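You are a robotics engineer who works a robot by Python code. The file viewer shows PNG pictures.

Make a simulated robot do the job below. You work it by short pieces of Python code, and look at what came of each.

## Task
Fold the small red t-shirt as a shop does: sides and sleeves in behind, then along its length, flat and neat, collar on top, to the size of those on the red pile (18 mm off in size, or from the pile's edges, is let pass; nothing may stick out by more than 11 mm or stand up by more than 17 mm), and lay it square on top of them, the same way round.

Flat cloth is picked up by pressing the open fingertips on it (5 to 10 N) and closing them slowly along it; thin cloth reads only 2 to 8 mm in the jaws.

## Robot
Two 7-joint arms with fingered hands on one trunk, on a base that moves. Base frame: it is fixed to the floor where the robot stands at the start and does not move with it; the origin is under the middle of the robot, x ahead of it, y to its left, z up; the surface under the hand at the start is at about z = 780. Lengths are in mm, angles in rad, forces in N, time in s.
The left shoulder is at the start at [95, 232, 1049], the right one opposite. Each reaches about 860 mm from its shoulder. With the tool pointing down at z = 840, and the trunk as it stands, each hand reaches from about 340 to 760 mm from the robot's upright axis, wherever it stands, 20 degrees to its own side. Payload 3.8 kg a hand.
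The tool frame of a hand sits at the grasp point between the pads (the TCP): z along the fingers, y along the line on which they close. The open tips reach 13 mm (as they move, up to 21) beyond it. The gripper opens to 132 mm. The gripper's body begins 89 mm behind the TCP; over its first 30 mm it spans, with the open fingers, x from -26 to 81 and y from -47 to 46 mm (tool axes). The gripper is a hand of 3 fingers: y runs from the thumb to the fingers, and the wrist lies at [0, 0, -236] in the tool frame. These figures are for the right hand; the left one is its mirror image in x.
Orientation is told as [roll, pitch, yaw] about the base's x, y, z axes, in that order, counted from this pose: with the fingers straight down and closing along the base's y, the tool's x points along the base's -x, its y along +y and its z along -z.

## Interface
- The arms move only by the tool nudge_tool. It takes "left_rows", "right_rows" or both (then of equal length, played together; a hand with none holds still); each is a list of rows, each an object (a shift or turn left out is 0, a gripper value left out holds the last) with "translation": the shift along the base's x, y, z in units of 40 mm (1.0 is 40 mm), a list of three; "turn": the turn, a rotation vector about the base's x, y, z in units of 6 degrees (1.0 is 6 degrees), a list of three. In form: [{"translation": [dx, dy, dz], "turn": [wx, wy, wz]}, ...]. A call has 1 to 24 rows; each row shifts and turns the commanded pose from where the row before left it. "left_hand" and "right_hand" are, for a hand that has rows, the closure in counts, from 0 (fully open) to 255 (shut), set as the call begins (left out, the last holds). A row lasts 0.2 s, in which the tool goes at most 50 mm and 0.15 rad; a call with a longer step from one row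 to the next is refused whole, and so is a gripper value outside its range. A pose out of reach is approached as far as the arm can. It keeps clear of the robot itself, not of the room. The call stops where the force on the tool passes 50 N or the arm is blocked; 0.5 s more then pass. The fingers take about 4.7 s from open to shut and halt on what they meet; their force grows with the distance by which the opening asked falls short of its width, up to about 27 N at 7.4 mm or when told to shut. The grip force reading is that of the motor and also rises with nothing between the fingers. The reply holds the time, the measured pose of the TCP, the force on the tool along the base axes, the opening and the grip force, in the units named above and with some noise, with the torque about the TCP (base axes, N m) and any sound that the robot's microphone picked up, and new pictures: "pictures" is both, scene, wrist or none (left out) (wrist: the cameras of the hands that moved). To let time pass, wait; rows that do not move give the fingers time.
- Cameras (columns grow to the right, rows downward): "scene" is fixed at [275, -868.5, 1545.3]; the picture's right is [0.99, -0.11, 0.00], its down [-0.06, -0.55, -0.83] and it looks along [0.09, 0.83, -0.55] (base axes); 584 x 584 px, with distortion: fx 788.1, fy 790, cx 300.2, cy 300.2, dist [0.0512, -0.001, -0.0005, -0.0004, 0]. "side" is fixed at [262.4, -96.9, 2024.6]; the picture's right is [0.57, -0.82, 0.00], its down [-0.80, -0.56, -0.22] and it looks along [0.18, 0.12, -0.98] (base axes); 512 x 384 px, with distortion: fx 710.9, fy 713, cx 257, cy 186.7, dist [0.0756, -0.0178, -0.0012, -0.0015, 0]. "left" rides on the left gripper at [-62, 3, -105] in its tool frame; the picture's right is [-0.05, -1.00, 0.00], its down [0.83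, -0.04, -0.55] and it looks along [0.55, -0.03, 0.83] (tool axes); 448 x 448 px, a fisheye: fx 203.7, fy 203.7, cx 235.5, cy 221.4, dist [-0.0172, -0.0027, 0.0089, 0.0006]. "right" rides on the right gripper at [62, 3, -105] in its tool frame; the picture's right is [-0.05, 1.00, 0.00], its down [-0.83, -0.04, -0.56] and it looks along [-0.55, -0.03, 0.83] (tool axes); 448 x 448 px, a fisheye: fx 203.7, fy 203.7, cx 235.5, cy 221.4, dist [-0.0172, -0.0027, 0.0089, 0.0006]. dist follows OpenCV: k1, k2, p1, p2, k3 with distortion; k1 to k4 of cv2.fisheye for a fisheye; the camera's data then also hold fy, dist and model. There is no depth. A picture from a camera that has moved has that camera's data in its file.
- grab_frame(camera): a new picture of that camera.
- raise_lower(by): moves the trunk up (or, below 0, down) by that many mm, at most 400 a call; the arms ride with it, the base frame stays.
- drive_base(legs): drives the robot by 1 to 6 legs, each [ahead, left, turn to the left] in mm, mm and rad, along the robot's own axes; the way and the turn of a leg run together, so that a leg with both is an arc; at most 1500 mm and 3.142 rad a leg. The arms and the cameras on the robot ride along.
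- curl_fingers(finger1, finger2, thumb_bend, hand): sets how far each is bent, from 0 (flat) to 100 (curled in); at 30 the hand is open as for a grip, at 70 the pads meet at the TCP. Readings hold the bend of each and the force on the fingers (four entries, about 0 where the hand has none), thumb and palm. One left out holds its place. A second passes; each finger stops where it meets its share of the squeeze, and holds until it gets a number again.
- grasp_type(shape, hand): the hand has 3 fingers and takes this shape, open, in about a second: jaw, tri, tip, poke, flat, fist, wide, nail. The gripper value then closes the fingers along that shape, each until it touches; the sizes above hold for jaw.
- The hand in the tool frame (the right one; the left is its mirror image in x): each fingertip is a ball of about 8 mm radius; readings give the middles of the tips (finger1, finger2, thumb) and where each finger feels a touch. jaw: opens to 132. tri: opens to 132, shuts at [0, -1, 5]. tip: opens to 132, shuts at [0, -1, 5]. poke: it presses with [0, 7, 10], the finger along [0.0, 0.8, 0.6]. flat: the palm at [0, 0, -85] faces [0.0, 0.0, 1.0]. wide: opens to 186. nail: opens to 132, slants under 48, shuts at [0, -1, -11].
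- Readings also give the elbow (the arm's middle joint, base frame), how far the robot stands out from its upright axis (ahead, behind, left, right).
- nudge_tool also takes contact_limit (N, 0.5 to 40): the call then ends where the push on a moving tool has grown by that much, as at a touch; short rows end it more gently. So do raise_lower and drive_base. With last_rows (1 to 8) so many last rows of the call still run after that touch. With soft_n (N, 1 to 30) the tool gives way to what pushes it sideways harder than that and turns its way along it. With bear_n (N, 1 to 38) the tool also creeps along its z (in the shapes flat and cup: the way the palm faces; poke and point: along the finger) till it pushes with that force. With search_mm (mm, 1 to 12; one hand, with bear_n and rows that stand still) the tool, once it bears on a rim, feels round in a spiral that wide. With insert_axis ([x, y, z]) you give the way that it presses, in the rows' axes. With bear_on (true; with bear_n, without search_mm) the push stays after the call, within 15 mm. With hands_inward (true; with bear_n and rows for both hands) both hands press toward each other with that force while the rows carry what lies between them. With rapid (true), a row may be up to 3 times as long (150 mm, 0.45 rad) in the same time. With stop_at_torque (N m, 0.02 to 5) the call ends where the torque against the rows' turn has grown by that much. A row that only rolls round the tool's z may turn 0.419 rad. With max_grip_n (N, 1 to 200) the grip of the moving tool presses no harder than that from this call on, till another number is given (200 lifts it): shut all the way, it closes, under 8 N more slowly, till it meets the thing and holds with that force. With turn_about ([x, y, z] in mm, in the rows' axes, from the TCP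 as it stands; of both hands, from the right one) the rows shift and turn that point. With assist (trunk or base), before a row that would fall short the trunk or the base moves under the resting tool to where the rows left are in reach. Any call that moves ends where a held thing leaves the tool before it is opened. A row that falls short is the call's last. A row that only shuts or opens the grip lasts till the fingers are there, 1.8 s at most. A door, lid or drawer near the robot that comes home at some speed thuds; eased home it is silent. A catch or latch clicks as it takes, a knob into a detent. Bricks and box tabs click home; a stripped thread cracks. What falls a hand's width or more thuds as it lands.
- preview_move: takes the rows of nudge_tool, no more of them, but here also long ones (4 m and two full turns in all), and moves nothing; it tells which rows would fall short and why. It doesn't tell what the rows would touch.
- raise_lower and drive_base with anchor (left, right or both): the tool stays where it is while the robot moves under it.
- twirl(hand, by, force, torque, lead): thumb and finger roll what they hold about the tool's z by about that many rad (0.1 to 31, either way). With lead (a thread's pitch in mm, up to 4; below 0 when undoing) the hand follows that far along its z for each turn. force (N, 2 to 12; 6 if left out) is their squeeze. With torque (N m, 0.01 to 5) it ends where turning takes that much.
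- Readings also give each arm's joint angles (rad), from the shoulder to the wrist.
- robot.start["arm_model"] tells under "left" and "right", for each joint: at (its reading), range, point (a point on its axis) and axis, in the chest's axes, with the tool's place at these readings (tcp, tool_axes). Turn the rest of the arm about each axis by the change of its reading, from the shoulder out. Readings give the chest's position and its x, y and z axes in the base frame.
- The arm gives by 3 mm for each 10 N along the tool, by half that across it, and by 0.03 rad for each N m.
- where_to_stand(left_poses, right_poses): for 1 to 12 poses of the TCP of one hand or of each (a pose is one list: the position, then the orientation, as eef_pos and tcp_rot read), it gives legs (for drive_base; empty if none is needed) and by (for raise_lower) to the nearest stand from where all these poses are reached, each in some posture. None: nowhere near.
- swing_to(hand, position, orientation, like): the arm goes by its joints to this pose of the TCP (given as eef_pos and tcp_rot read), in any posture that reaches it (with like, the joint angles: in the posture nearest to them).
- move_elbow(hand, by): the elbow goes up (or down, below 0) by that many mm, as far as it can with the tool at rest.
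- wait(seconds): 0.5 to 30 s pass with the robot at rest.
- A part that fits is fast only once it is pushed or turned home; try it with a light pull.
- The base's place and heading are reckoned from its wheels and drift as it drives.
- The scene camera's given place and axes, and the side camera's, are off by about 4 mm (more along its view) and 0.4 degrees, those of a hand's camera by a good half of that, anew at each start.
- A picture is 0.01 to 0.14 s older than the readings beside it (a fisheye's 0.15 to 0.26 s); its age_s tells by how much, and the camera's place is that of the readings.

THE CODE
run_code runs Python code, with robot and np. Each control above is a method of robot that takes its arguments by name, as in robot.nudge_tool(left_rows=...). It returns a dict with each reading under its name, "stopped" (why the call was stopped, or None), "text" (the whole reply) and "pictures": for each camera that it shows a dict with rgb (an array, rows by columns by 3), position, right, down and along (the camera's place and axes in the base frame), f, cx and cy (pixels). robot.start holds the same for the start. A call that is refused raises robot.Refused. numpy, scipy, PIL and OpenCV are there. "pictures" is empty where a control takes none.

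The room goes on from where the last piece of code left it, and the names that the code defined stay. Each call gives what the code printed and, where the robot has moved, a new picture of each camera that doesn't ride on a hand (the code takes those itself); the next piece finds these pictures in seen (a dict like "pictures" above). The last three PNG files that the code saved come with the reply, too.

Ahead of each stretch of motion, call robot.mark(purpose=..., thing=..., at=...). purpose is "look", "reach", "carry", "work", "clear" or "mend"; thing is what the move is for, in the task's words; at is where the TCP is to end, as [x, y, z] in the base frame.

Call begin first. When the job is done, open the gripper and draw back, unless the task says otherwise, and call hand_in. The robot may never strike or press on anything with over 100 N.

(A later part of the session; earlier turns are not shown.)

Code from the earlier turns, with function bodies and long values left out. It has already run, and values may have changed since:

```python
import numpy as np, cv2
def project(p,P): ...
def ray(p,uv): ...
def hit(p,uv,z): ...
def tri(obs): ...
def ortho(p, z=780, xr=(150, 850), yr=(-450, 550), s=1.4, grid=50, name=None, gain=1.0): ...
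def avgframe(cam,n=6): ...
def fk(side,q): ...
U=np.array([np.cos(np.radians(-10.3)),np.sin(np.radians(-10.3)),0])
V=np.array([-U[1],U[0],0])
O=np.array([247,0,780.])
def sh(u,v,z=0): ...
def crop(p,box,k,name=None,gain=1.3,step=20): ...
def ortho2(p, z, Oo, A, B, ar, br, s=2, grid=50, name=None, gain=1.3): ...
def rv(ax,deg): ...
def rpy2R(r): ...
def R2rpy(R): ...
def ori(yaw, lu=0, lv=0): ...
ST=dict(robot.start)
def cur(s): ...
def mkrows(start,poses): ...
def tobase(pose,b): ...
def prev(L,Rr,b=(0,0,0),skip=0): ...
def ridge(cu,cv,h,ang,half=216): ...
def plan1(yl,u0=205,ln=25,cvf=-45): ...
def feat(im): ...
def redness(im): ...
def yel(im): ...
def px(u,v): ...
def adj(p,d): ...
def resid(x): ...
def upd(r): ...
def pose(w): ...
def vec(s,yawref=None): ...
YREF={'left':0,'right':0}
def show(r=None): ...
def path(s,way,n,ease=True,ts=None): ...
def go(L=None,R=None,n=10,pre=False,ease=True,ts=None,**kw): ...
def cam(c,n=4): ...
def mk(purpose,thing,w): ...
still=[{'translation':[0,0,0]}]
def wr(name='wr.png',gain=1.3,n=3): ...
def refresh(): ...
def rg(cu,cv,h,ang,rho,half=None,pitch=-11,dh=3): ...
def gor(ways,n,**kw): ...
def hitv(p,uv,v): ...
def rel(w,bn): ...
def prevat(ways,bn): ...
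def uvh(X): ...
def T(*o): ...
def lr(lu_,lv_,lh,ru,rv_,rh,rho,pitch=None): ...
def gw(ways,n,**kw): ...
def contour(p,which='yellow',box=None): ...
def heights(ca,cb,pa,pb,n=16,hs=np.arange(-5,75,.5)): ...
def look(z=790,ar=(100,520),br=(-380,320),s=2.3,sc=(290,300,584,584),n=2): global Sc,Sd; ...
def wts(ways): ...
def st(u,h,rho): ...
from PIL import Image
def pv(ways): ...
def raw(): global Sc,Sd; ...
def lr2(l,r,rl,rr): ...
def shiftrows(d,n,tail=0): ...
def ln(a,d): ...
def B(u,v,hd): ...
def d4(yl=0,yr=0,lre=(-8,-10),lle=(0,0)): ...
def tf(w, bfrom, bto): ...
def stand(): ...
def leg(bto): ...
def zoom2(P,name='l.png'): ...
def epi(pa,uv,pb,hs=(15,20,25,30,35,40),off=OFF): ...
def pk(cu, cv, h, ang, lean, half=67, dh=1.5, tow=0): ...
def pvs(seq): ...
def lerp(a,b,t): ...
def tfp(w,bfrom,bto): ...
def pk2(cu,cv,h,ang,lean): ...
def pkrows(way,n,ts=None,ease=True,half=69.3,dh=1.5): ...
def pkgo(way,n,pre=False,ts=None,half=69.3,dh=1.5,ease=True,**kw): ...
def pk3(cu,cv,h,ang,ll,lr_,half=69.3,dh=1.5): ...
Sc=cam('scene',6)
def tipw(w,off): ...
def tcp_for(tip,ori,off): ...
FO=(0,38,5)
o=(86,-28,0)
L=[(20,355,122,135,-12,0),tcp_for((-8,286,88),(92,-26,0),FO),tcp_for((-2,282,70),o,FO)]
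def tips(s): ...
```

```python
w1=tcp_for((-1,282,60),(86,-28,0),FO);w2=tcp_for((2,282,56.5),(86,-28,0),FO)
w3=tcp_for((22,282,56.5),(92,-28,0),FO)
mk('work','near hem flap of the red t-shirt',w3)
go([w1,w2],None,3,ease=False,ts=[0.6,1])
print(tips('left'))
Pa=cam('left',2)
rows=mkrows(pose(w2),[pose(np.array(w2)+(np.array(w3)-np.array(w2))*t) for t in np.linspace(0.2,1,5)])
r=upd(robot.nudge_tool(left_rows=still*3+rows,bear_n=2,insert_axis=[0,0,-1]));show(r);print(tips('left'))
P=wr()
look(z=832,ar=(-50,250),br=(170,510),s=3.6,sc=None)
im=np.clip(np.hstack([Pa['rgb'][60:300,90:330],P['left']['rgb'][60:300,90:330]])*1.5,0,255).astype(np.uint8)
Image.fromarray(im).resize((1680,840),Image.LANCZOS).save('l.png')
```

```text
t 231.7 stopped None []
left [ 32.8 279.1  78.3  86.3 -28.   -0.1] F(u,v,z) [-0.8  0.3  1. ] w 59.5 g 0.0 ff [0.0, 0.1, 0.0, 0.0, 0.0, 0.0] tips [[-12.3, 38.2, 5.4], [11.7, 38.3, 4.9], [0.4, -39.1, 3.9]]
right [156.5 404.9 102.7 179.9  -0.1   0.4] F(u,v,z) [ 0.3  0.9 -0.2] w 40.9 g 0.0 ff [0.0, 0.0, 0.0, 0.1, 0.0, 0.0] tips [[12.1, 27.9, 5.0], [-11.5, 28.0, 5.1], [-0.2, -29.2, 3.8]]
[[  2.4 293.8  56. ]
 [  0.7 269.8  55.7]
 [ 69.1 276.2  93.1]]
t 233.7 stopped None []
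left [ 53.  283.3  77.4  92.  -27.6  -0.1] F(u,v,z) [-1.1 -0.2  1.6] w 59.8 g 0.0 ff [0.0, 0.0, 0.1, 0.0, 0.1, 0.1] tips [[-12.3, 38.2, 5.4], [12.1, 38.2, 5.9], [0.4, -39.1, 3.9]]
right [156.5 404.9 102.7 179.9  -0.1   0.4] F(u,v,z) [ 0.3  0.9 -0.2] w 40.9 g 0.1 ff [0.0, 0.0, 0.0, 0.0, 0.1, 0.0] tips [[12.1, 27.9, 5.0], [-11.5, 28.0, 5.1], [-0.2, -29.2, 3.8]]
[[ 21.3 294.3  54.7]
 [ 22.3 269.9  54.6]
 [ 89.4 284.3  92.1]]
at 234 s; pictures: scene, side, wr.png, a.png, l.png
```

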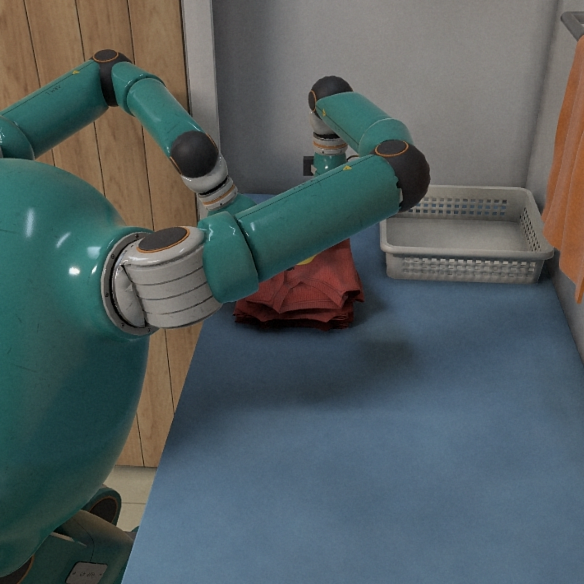

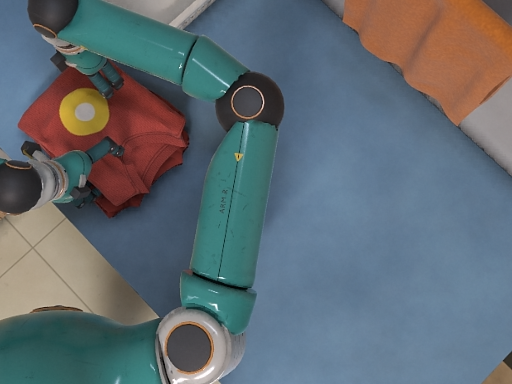

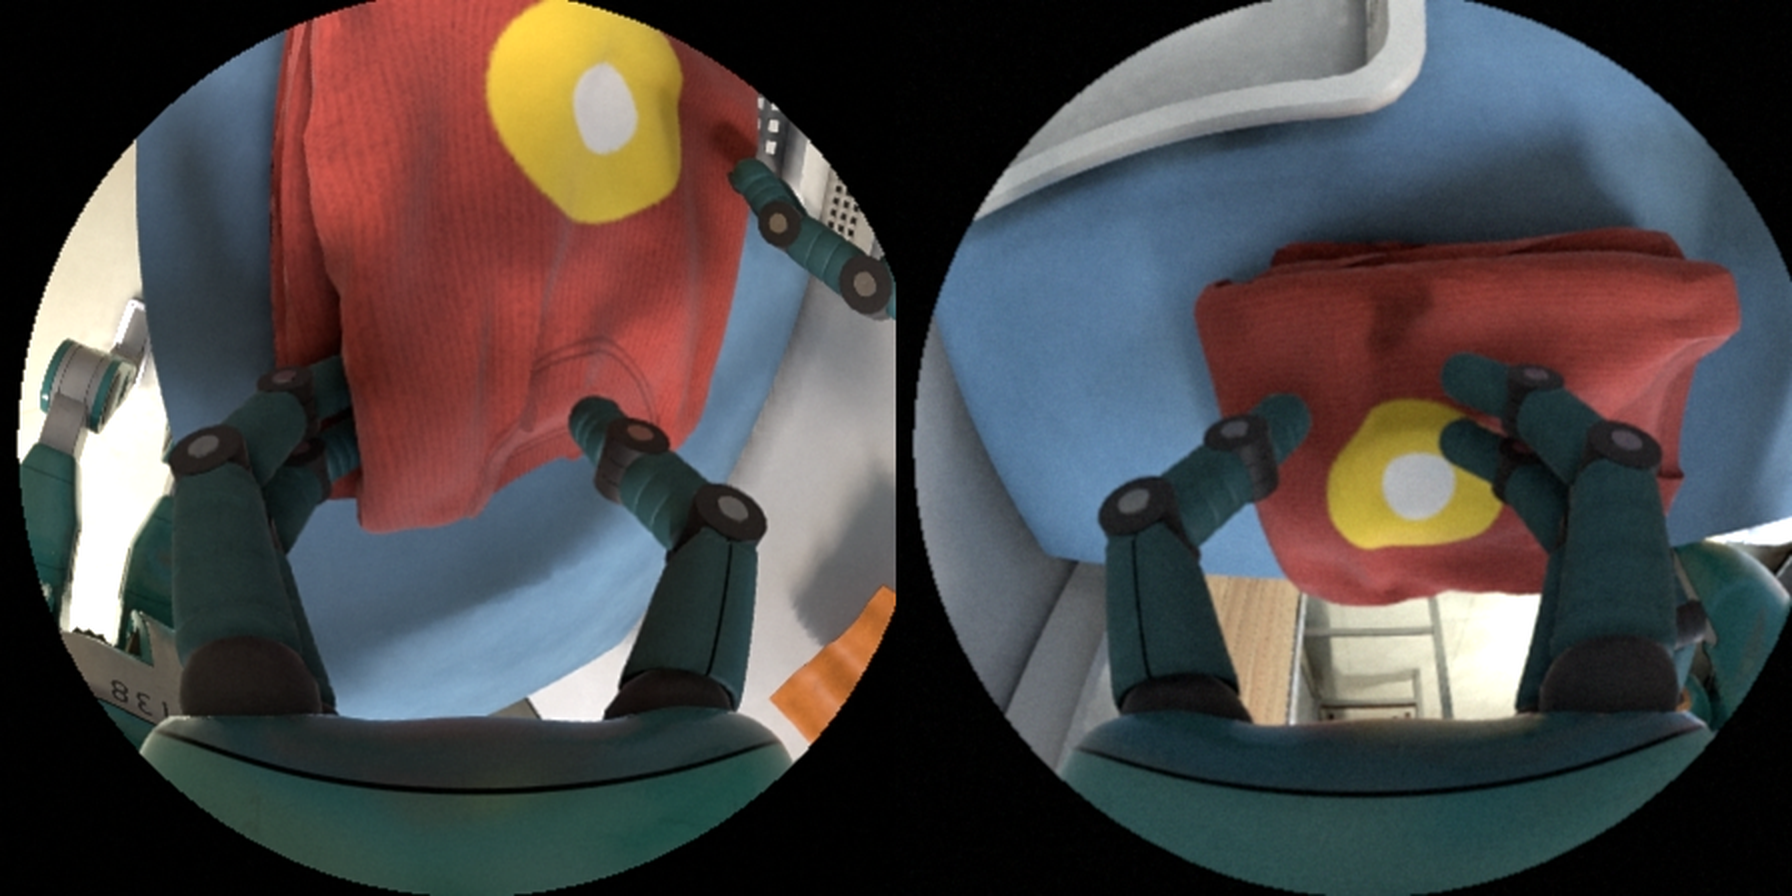

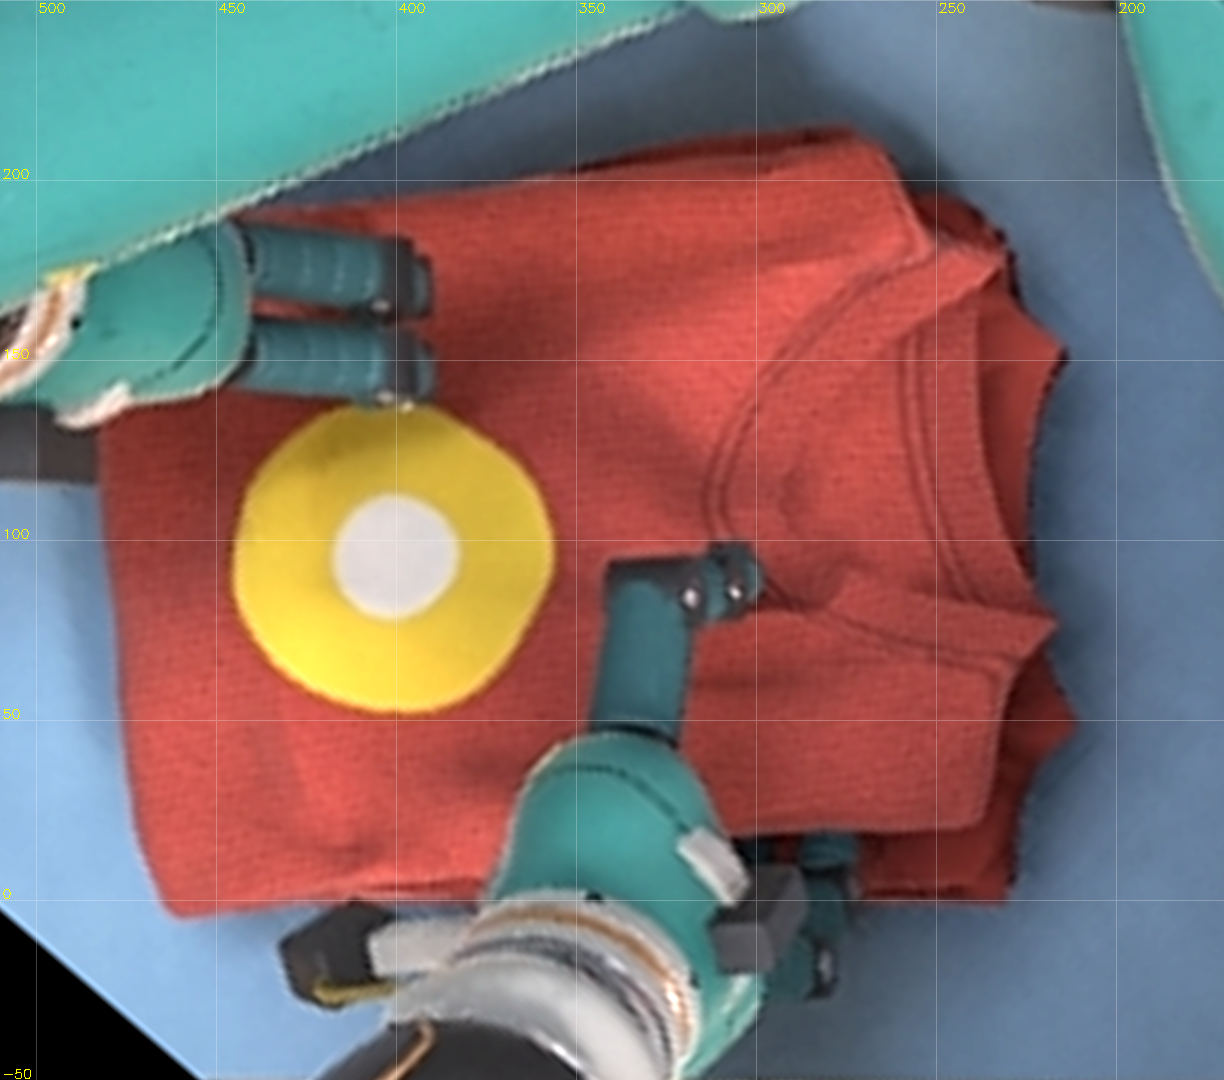

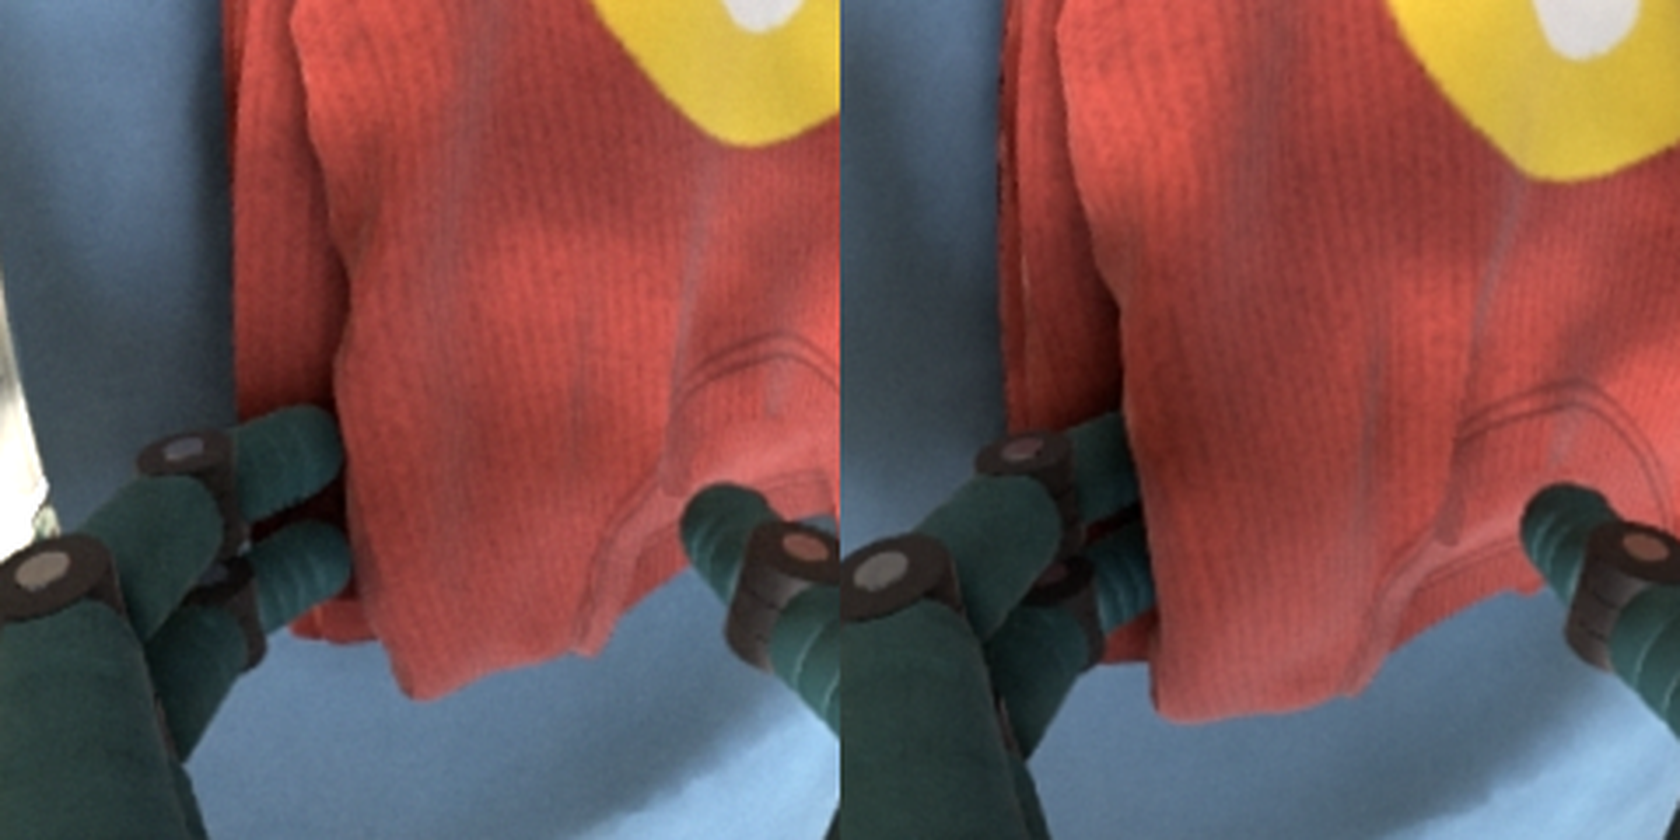

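```python
a=ortho2(Pa,828,O,U,V,(-40,70),(220,440),s=5.5,gain=1.6,grid=10)
b=ortho2(P['left'],828,O,U,V,(-40,70),(220,440),s=5.5,gain=1.6,grid=10)
Image.fromarray(np.vstack([a,b])).save('l.png')
print(uvh(np.array(P['left']['position'])).round())
crop(Sc,(222,265,312,335),13,'s.png',gain=2.2,step=1000)
```

```text
[ -0. 345. 167.]
at 234 s; pictures: l.png, s.png
```

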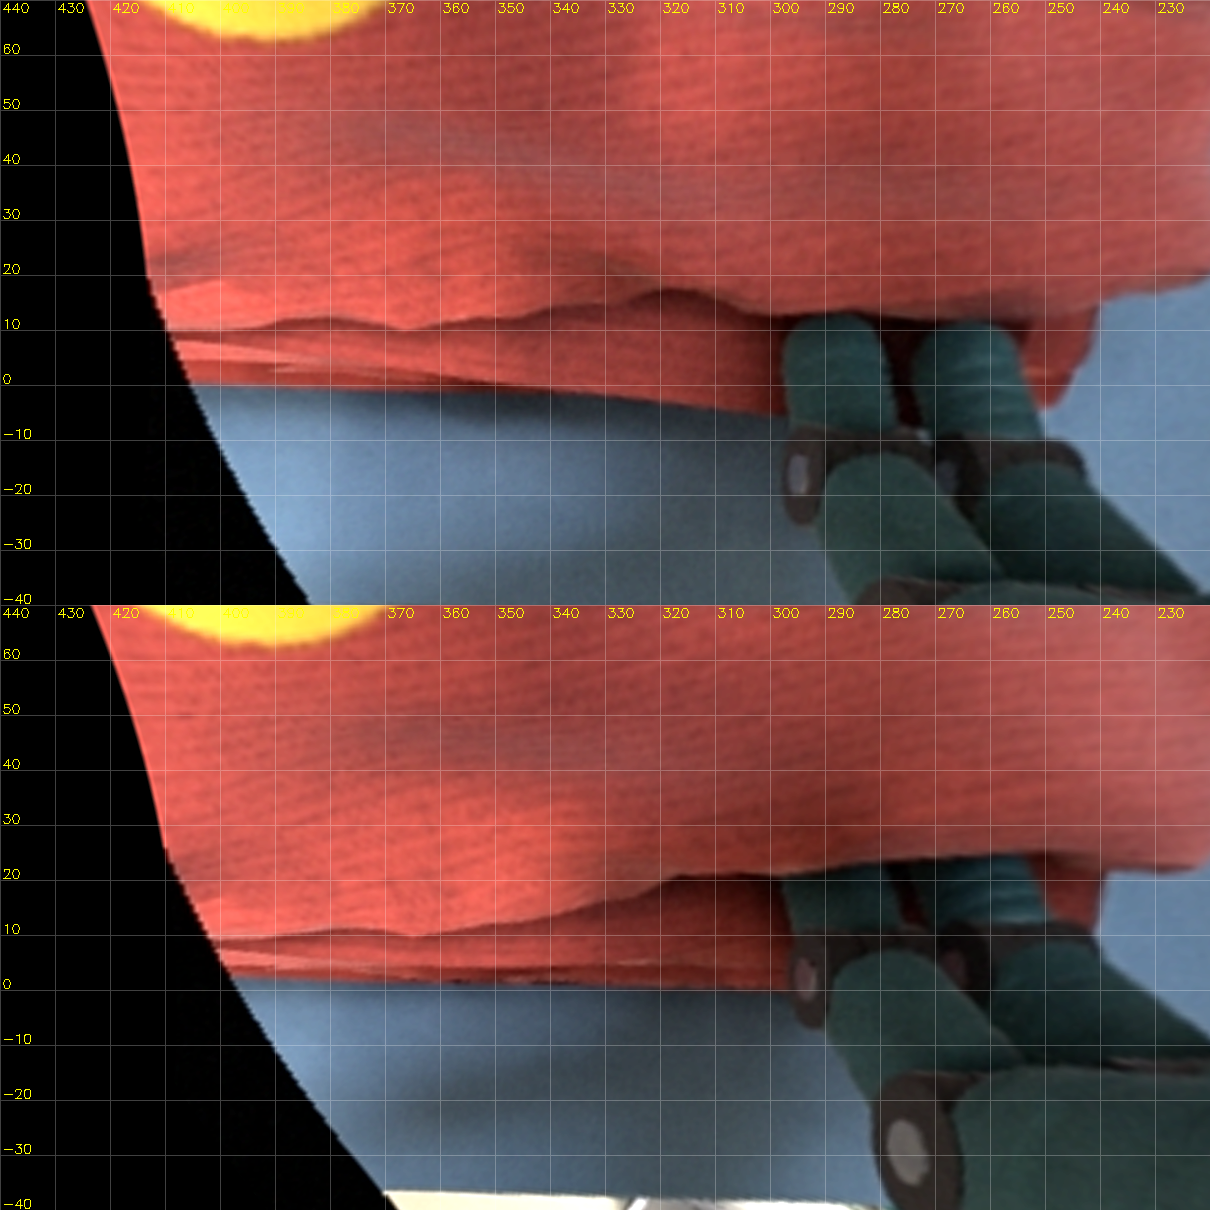

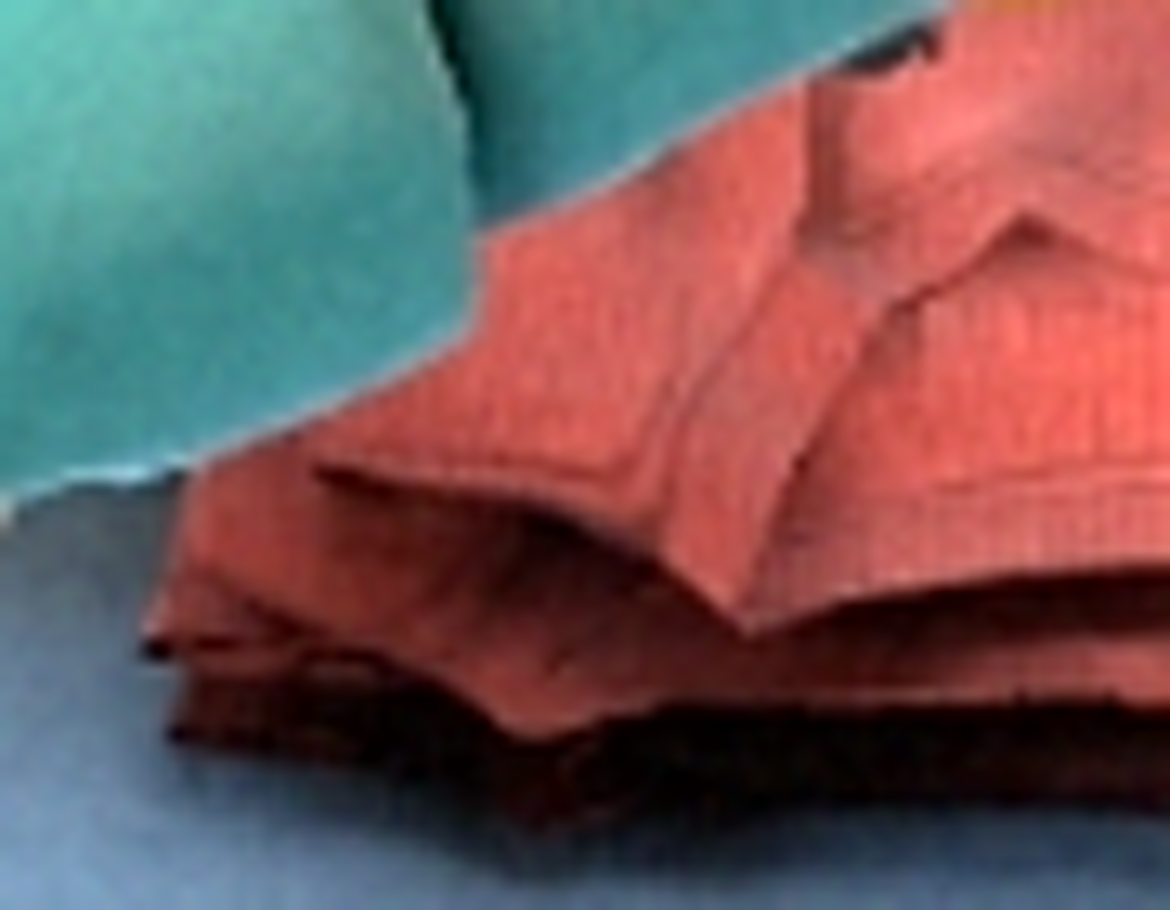

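```python
refresh()
w3=tuple(vec('left'));t0=tipw(w3,FO)
w4=tcp_for(t0+np.array([17,1,0]),(97,-28,0),FO)
mk('work','near hem flap of the red t-shirt',w4)
rows=mkrows(cur('left'),[pose(np.array(w3)+(np.array(w4)-np.array(w3))*t) for t in np.linspace(0.2,1,5)])
r=upd(robot.nudge_tool(left_rows=rows,bear_n=2,insert_axis=[0,0,-1]));show(r);print(tips('left'))
P=wr()
look(z=832,ar=(-50,250),br=(170,510),s=3.6,sc=None)
b=ortho2(P['left'],828,O,U,V,(-40,90),(220,440),s=5.5,gain=1.6,grid=10,name='l.png')
```

```text
t 235.5 stopped None []
left [ 69.2 287.1  77.   97.1 -28.1  -0.2] F(u,v,z) [-1.1  0.9  1.9] w 59.5 g 0.1 ff [0.1, 0.0, 0.0, 0.0, 0.0, 0.1] tips [[-12.0, 37.0, 5.3], [11.7, 38.2, 5.5], [0.4, -39.1, 3.9]]
right [156.3 405.  102.8 179.9  -0.1   0.4] F(u,v,z) [ 0.2  0.8 -0.2] w 40.9 g 0.0 ff [0.0, 0.0, 0.0, 0.0, 0.0, 0.1] tips [[12.1, 27.9, 5.0], [-11.5, 28.0, 5.1], [-0.2, -29.2, 3.8]]
[[ 38.  294.5  54.4]
 [ 39.6 270.8  54.9]
 [105.3 291.5  91.9]]
at 235 s; pictures: scene, side, wr.png, a.png, l.png
```

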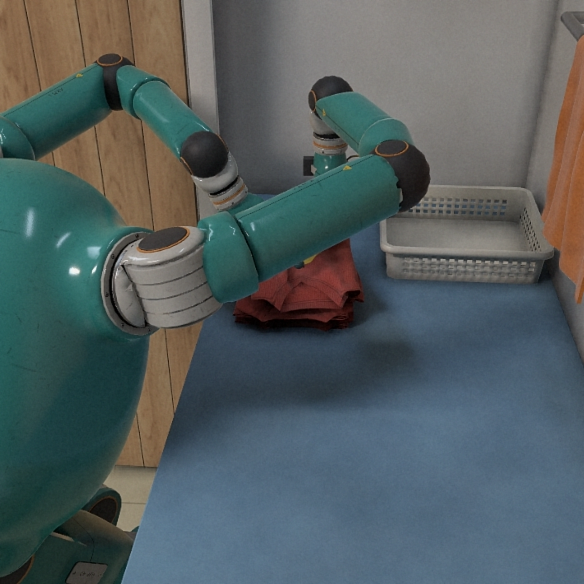

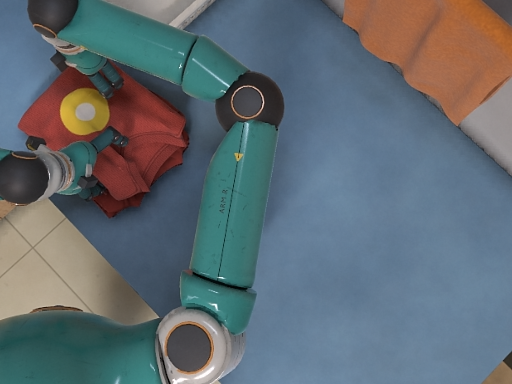

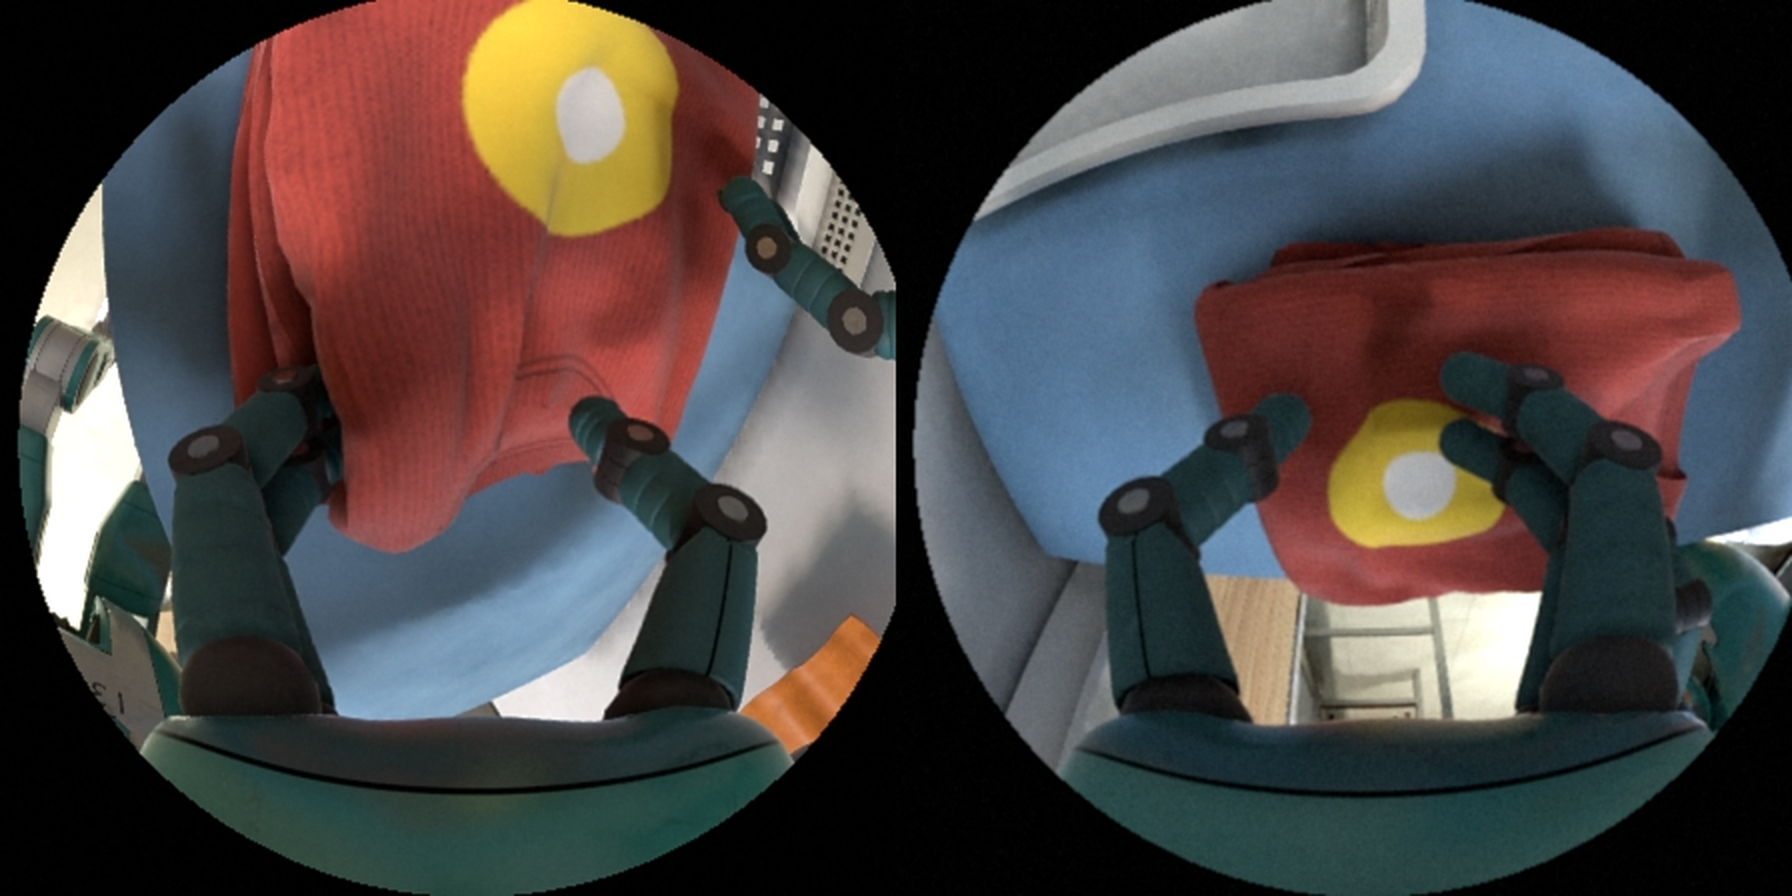

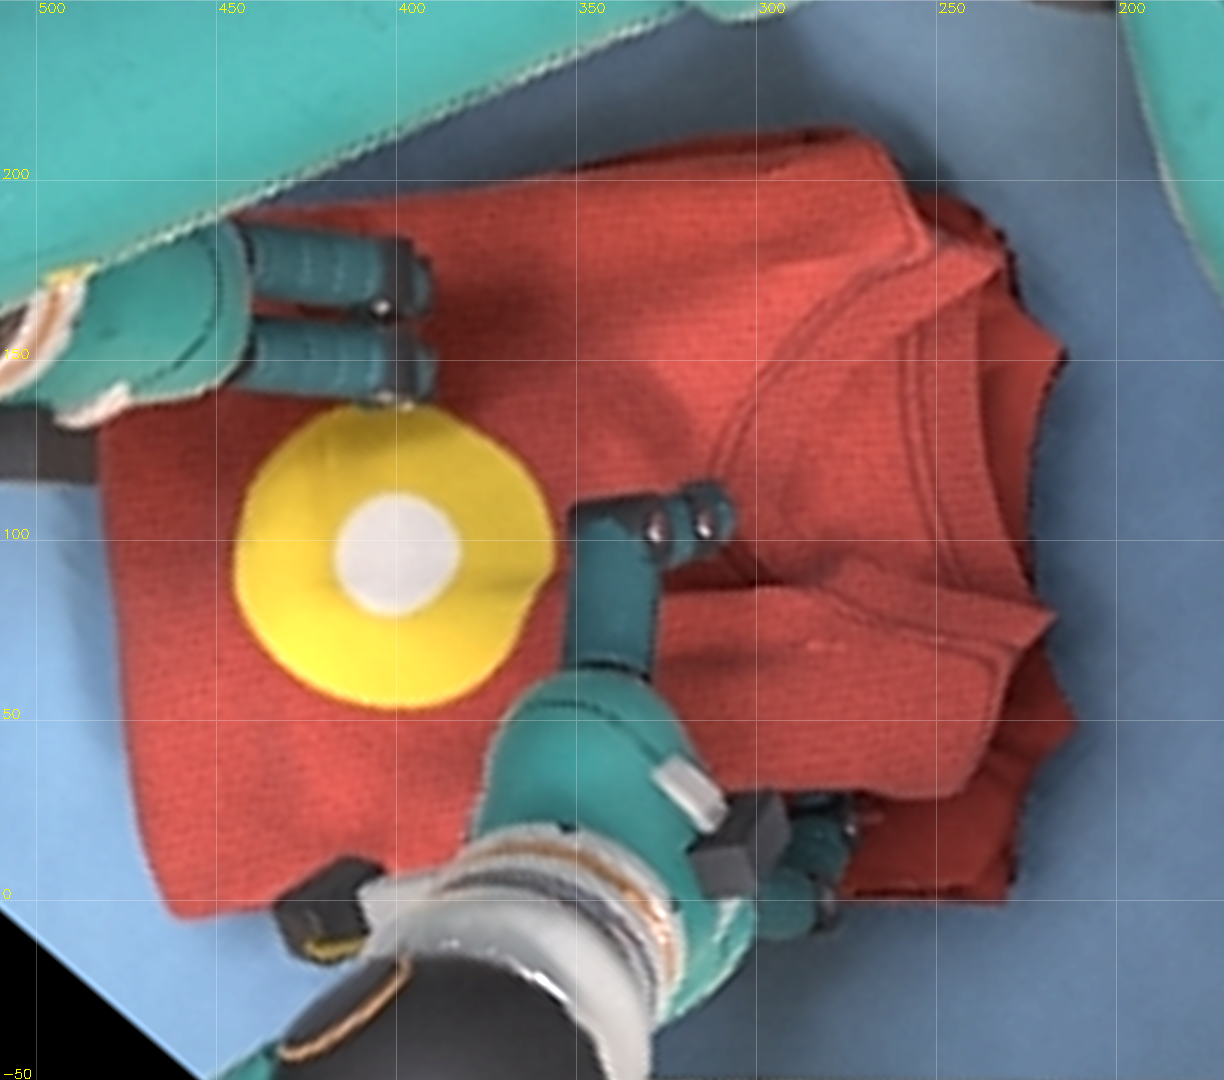

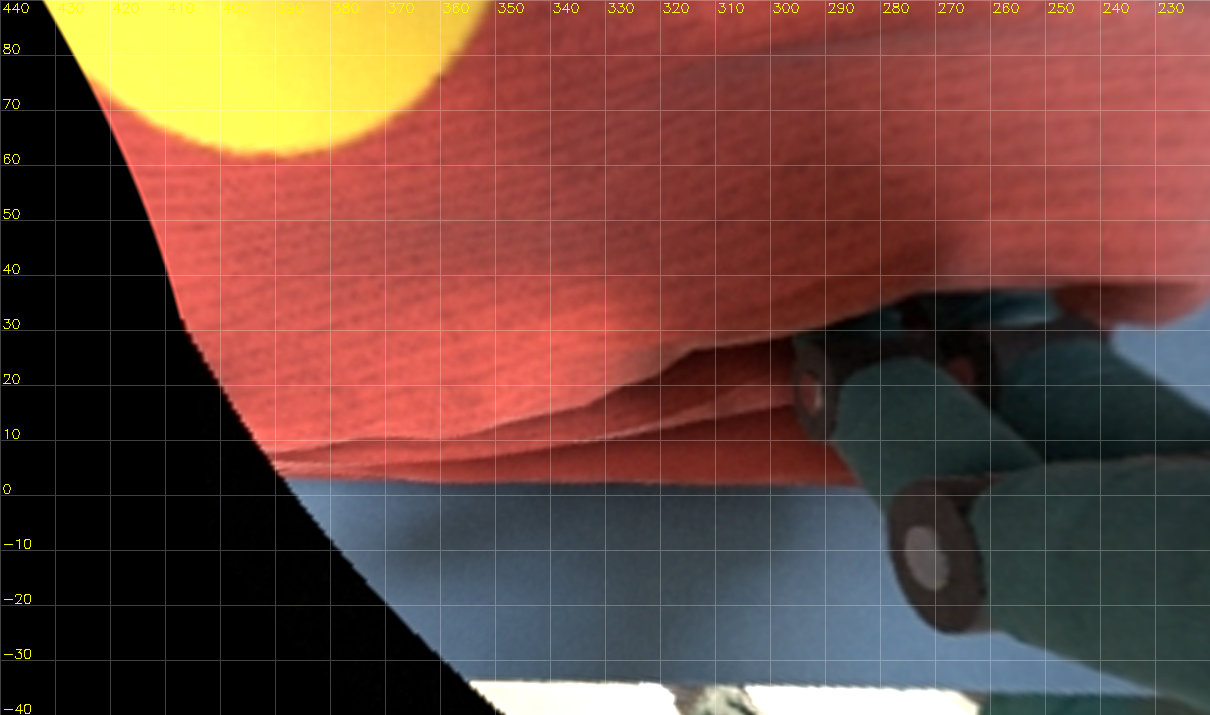

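```python
L=[tcp_for((37,284,64),(97,-28,0),FO),tcp_for((12,284,68),(95,-28,0),FO),tcp_for((-16,290,76),(93,-28,0),FO),tcp_for((-6,355,96),(90,-26,0),FO),tcp_for((14,415,84),(90,-24,0),FO)]
go(L,None,14,ts=[0.14,0.32,0.5,0.75,1],pre=True)
TH=(0,-26,4)
def oridiag(lean,az,roll=0):
    # wrist toward heading az (deg from +u), thumb on the outer/lower side
    return (90+az+roll,lean*np.cos(np.radians(az)),lean*np.sin(np.radians(az)))
for lean,az in((58,0),(58,-20),(55,-30)):
    o=oridiag(lean,az);w=tcp_for((232,280,26),o,TH)
    print(lean,az,np.round(w,1),'fing',tipw(w,(12,26,5)).round(),tipw(w,(-12,26,5)).round(),'wrist',tipw(w,(0,0,-236)).round(),'cam',tipw(w,(62,3,-105)).round())
    R=[(200,350,135,(180+o[0])/2,o[1]*0.4,o[2]*0.4),tcp_for((262,280,70),(o[0]+6,o[1]*0.9,o[2]*0.9),TH),w]
    go(None,R,24,ts=[0.4,0.82,1],pre=True)
```

```text
left_rows max step 25.484845821303796 1.4368064735609551
every row is in reach
left fingertips at the last pose, as now bent (base frame): [[339.0, 417.0, 864.0], [333.0, 394.0, 863.0], [404.0, 393.0, 896.0]]
58 0 [221.6 280.   50.2  90.   58.    0. ] fing [204. 268.  70.] [204. 292.  70.] wrist [422. 280. 175.] cam [309. 218. 108.]
right_rows max step 14.251500998388734 5.9606794301975565
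every row is in reach
right fingertips at the last pose, as now bent (base frame): [[495.0, 227.0, 851.0], [499.0, 251.0, 851.0], [527.0, 234.0, 803.0]]
58 -20 [222.2 283.6  50.2  70.   54.5 -19.8] fing [201. 278.  70.] [209. 301.  70.] wrist [410. 215. 175.] cam [283. 195. 108.]
right_rows max step 14.097831587162668 7.13158422920492
every row is in reach
right fingertips at the last pose, as now bent (base frame): [[494.0, 238.0, 851.0], [506.0, 259.0, 851.0], [527.0, 233.0, 803.0]]
55 -30 [221.9 285.8  49.6  60.   47.6 -27.5] fing [199. 285.  68.] [211. 306.  68.] wrist [389. 189. 185.] cam [264. 190. 112.]
right_rows max step 14.06493530637562 7.668105083888492
every row is in reach
right fingertips at the last pose, as now bent (base frame): [[494.0, 245.0, 849.0], [509.0, 264.0, 849.0], [527.0, 233.0, 803.0]]
at 235 s; pictures: scene, side
```

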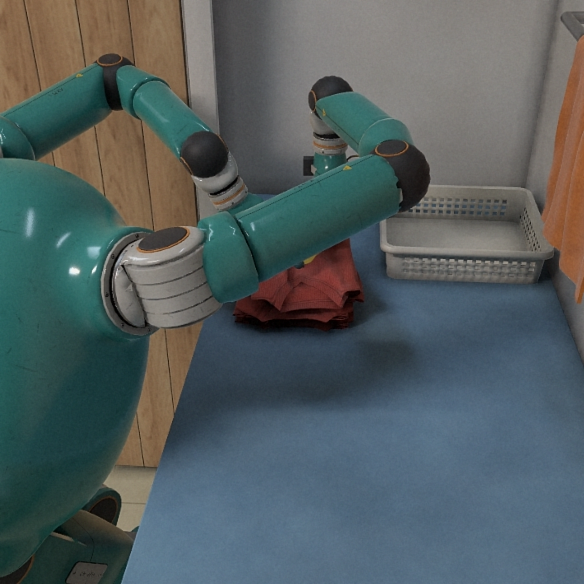

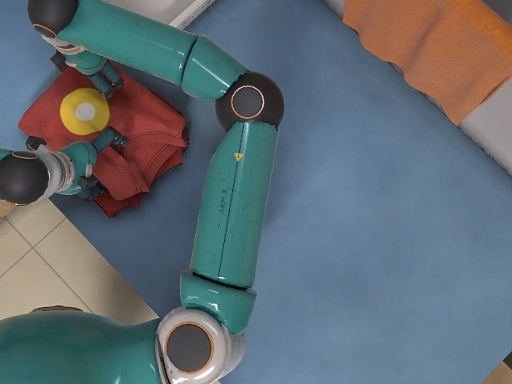

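```python
pL,RL=cur('left')
def intool(pic,uv,xplane,s='left'):
    p,R=cur(s);d=R.T@ray(pic,uv);o=R.T@(np.array(pic['position'])-p);t=(xplane-o[0])/d[0];return (o+t*d).round()
try:
    print('finger mid joint',intool(P['left'],(203/2,443/2),-22),'dist',intool(P['left'],(285/2,379/2),-21),'thumb mid',intool(P['left'],(733/2,503/2),-11),'dist',intool(P['left'],(642/2,433/2),-10))
except Exception as e: print(e)
TH=(0,-38,4);oR=oridiag(55,-8)
w=tcp_for((250,280,34),oR,TH)
R=[(200,350,140,(180+oR[0])/2,oR[1]*0.4,oR[2]*0.4),tcp_for((258,284,68),(oR[0]+6,oR[1]*0.9,oR[2]*0.9),TH),w]
print(np.round(w,1),'fing',tipw(w,(0,37,5)).round(),'wrist',tipw(w,(0,0,-236)).round())
n=22
WL=path('left',L,n,True,[0.14,0.32,0.5,0.75,1]);WR=path('right',R,n,True,[0.42,0.84,1])
rl=mkrows(cur('left'),[pose(x) for x in WL]);rr=mkrows(cur('right'),[pose(x) for x in WR])
print(robot.preview_move(left_rows=rl,right_rows=rr)['text'][:200],max(np.linalg.norm(x['turn']) for x in rr)*6)
mk('reach','far corner of the folded red t-shirt',w)
r=upd(robot.nudge_tool(left_rows=rl,right_rows=rr,right_hand=142));YREF['left']=90;YREF['right']=oR[0];show(r)
print(tips('left'),tips('right'),uvh(np.array(ST['right_elbow'])).round())
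P=wr()
look(z=832,ar=(-50,250),br=(170,510),s=3.6,sc=None)
```

```text
finger mid joint [-22.  53. -48.] dist [-21.  47. -18.] thumb mid [-11. -58. -47.] dist [-10. -45. -18.]
[231.7 282.6  67.4  82.   54.5  -7.7] fing [207. 286.  95.] wrist [423. 256. 203.]
every row is in reach
left fingertips at the last pose, as now bent (base frame): [[339.0, 417.0, 864.0], [333.0, 394.0, 864.0], [404.0, 393.0, 896.0]]
right fingertips at the last pose, as now bent ( 6.835830471891436
t 240.3 stopped None []
left [ 47.2 414.9 103.7  89.7 -24.2   0.4] F(u,v,z) [-0.2  0.2  0.3] w 59.5 g 0.0 ff [0.0, 0.0, 0.0, 0.0, 0.1, 0.0] tips [[-12.3, 37.9, 6.4], [12.4, 37.8, 5.8], [0.4, -39.1, 3.9]]
right [231.6 282.9  67.8  82.   54.5  -7.8] F(u,v,z) [ 0.4  0.6 -0.3] w 58.4 g 0.0 ff [0.0, 0.1, 0.0, 0.0, 0.1, 0.1] tips [[11.6, 35.8, 5.0], [-11.8, 36.5, 5.0], [-0.4, -38.2, 3.7]]
[[ 15.3 427.3  82.3]
 [ 15.  402.6  83. ]
 [ 84.4 414.4 116.2]] [[205.6 274.8  94.3]
 [208.4 298.   94.9]
 [250.3 280.7  34.4]] [294.  -8. 261.]
at 240 s; pictures: scene, side, wr.png, a.png
```

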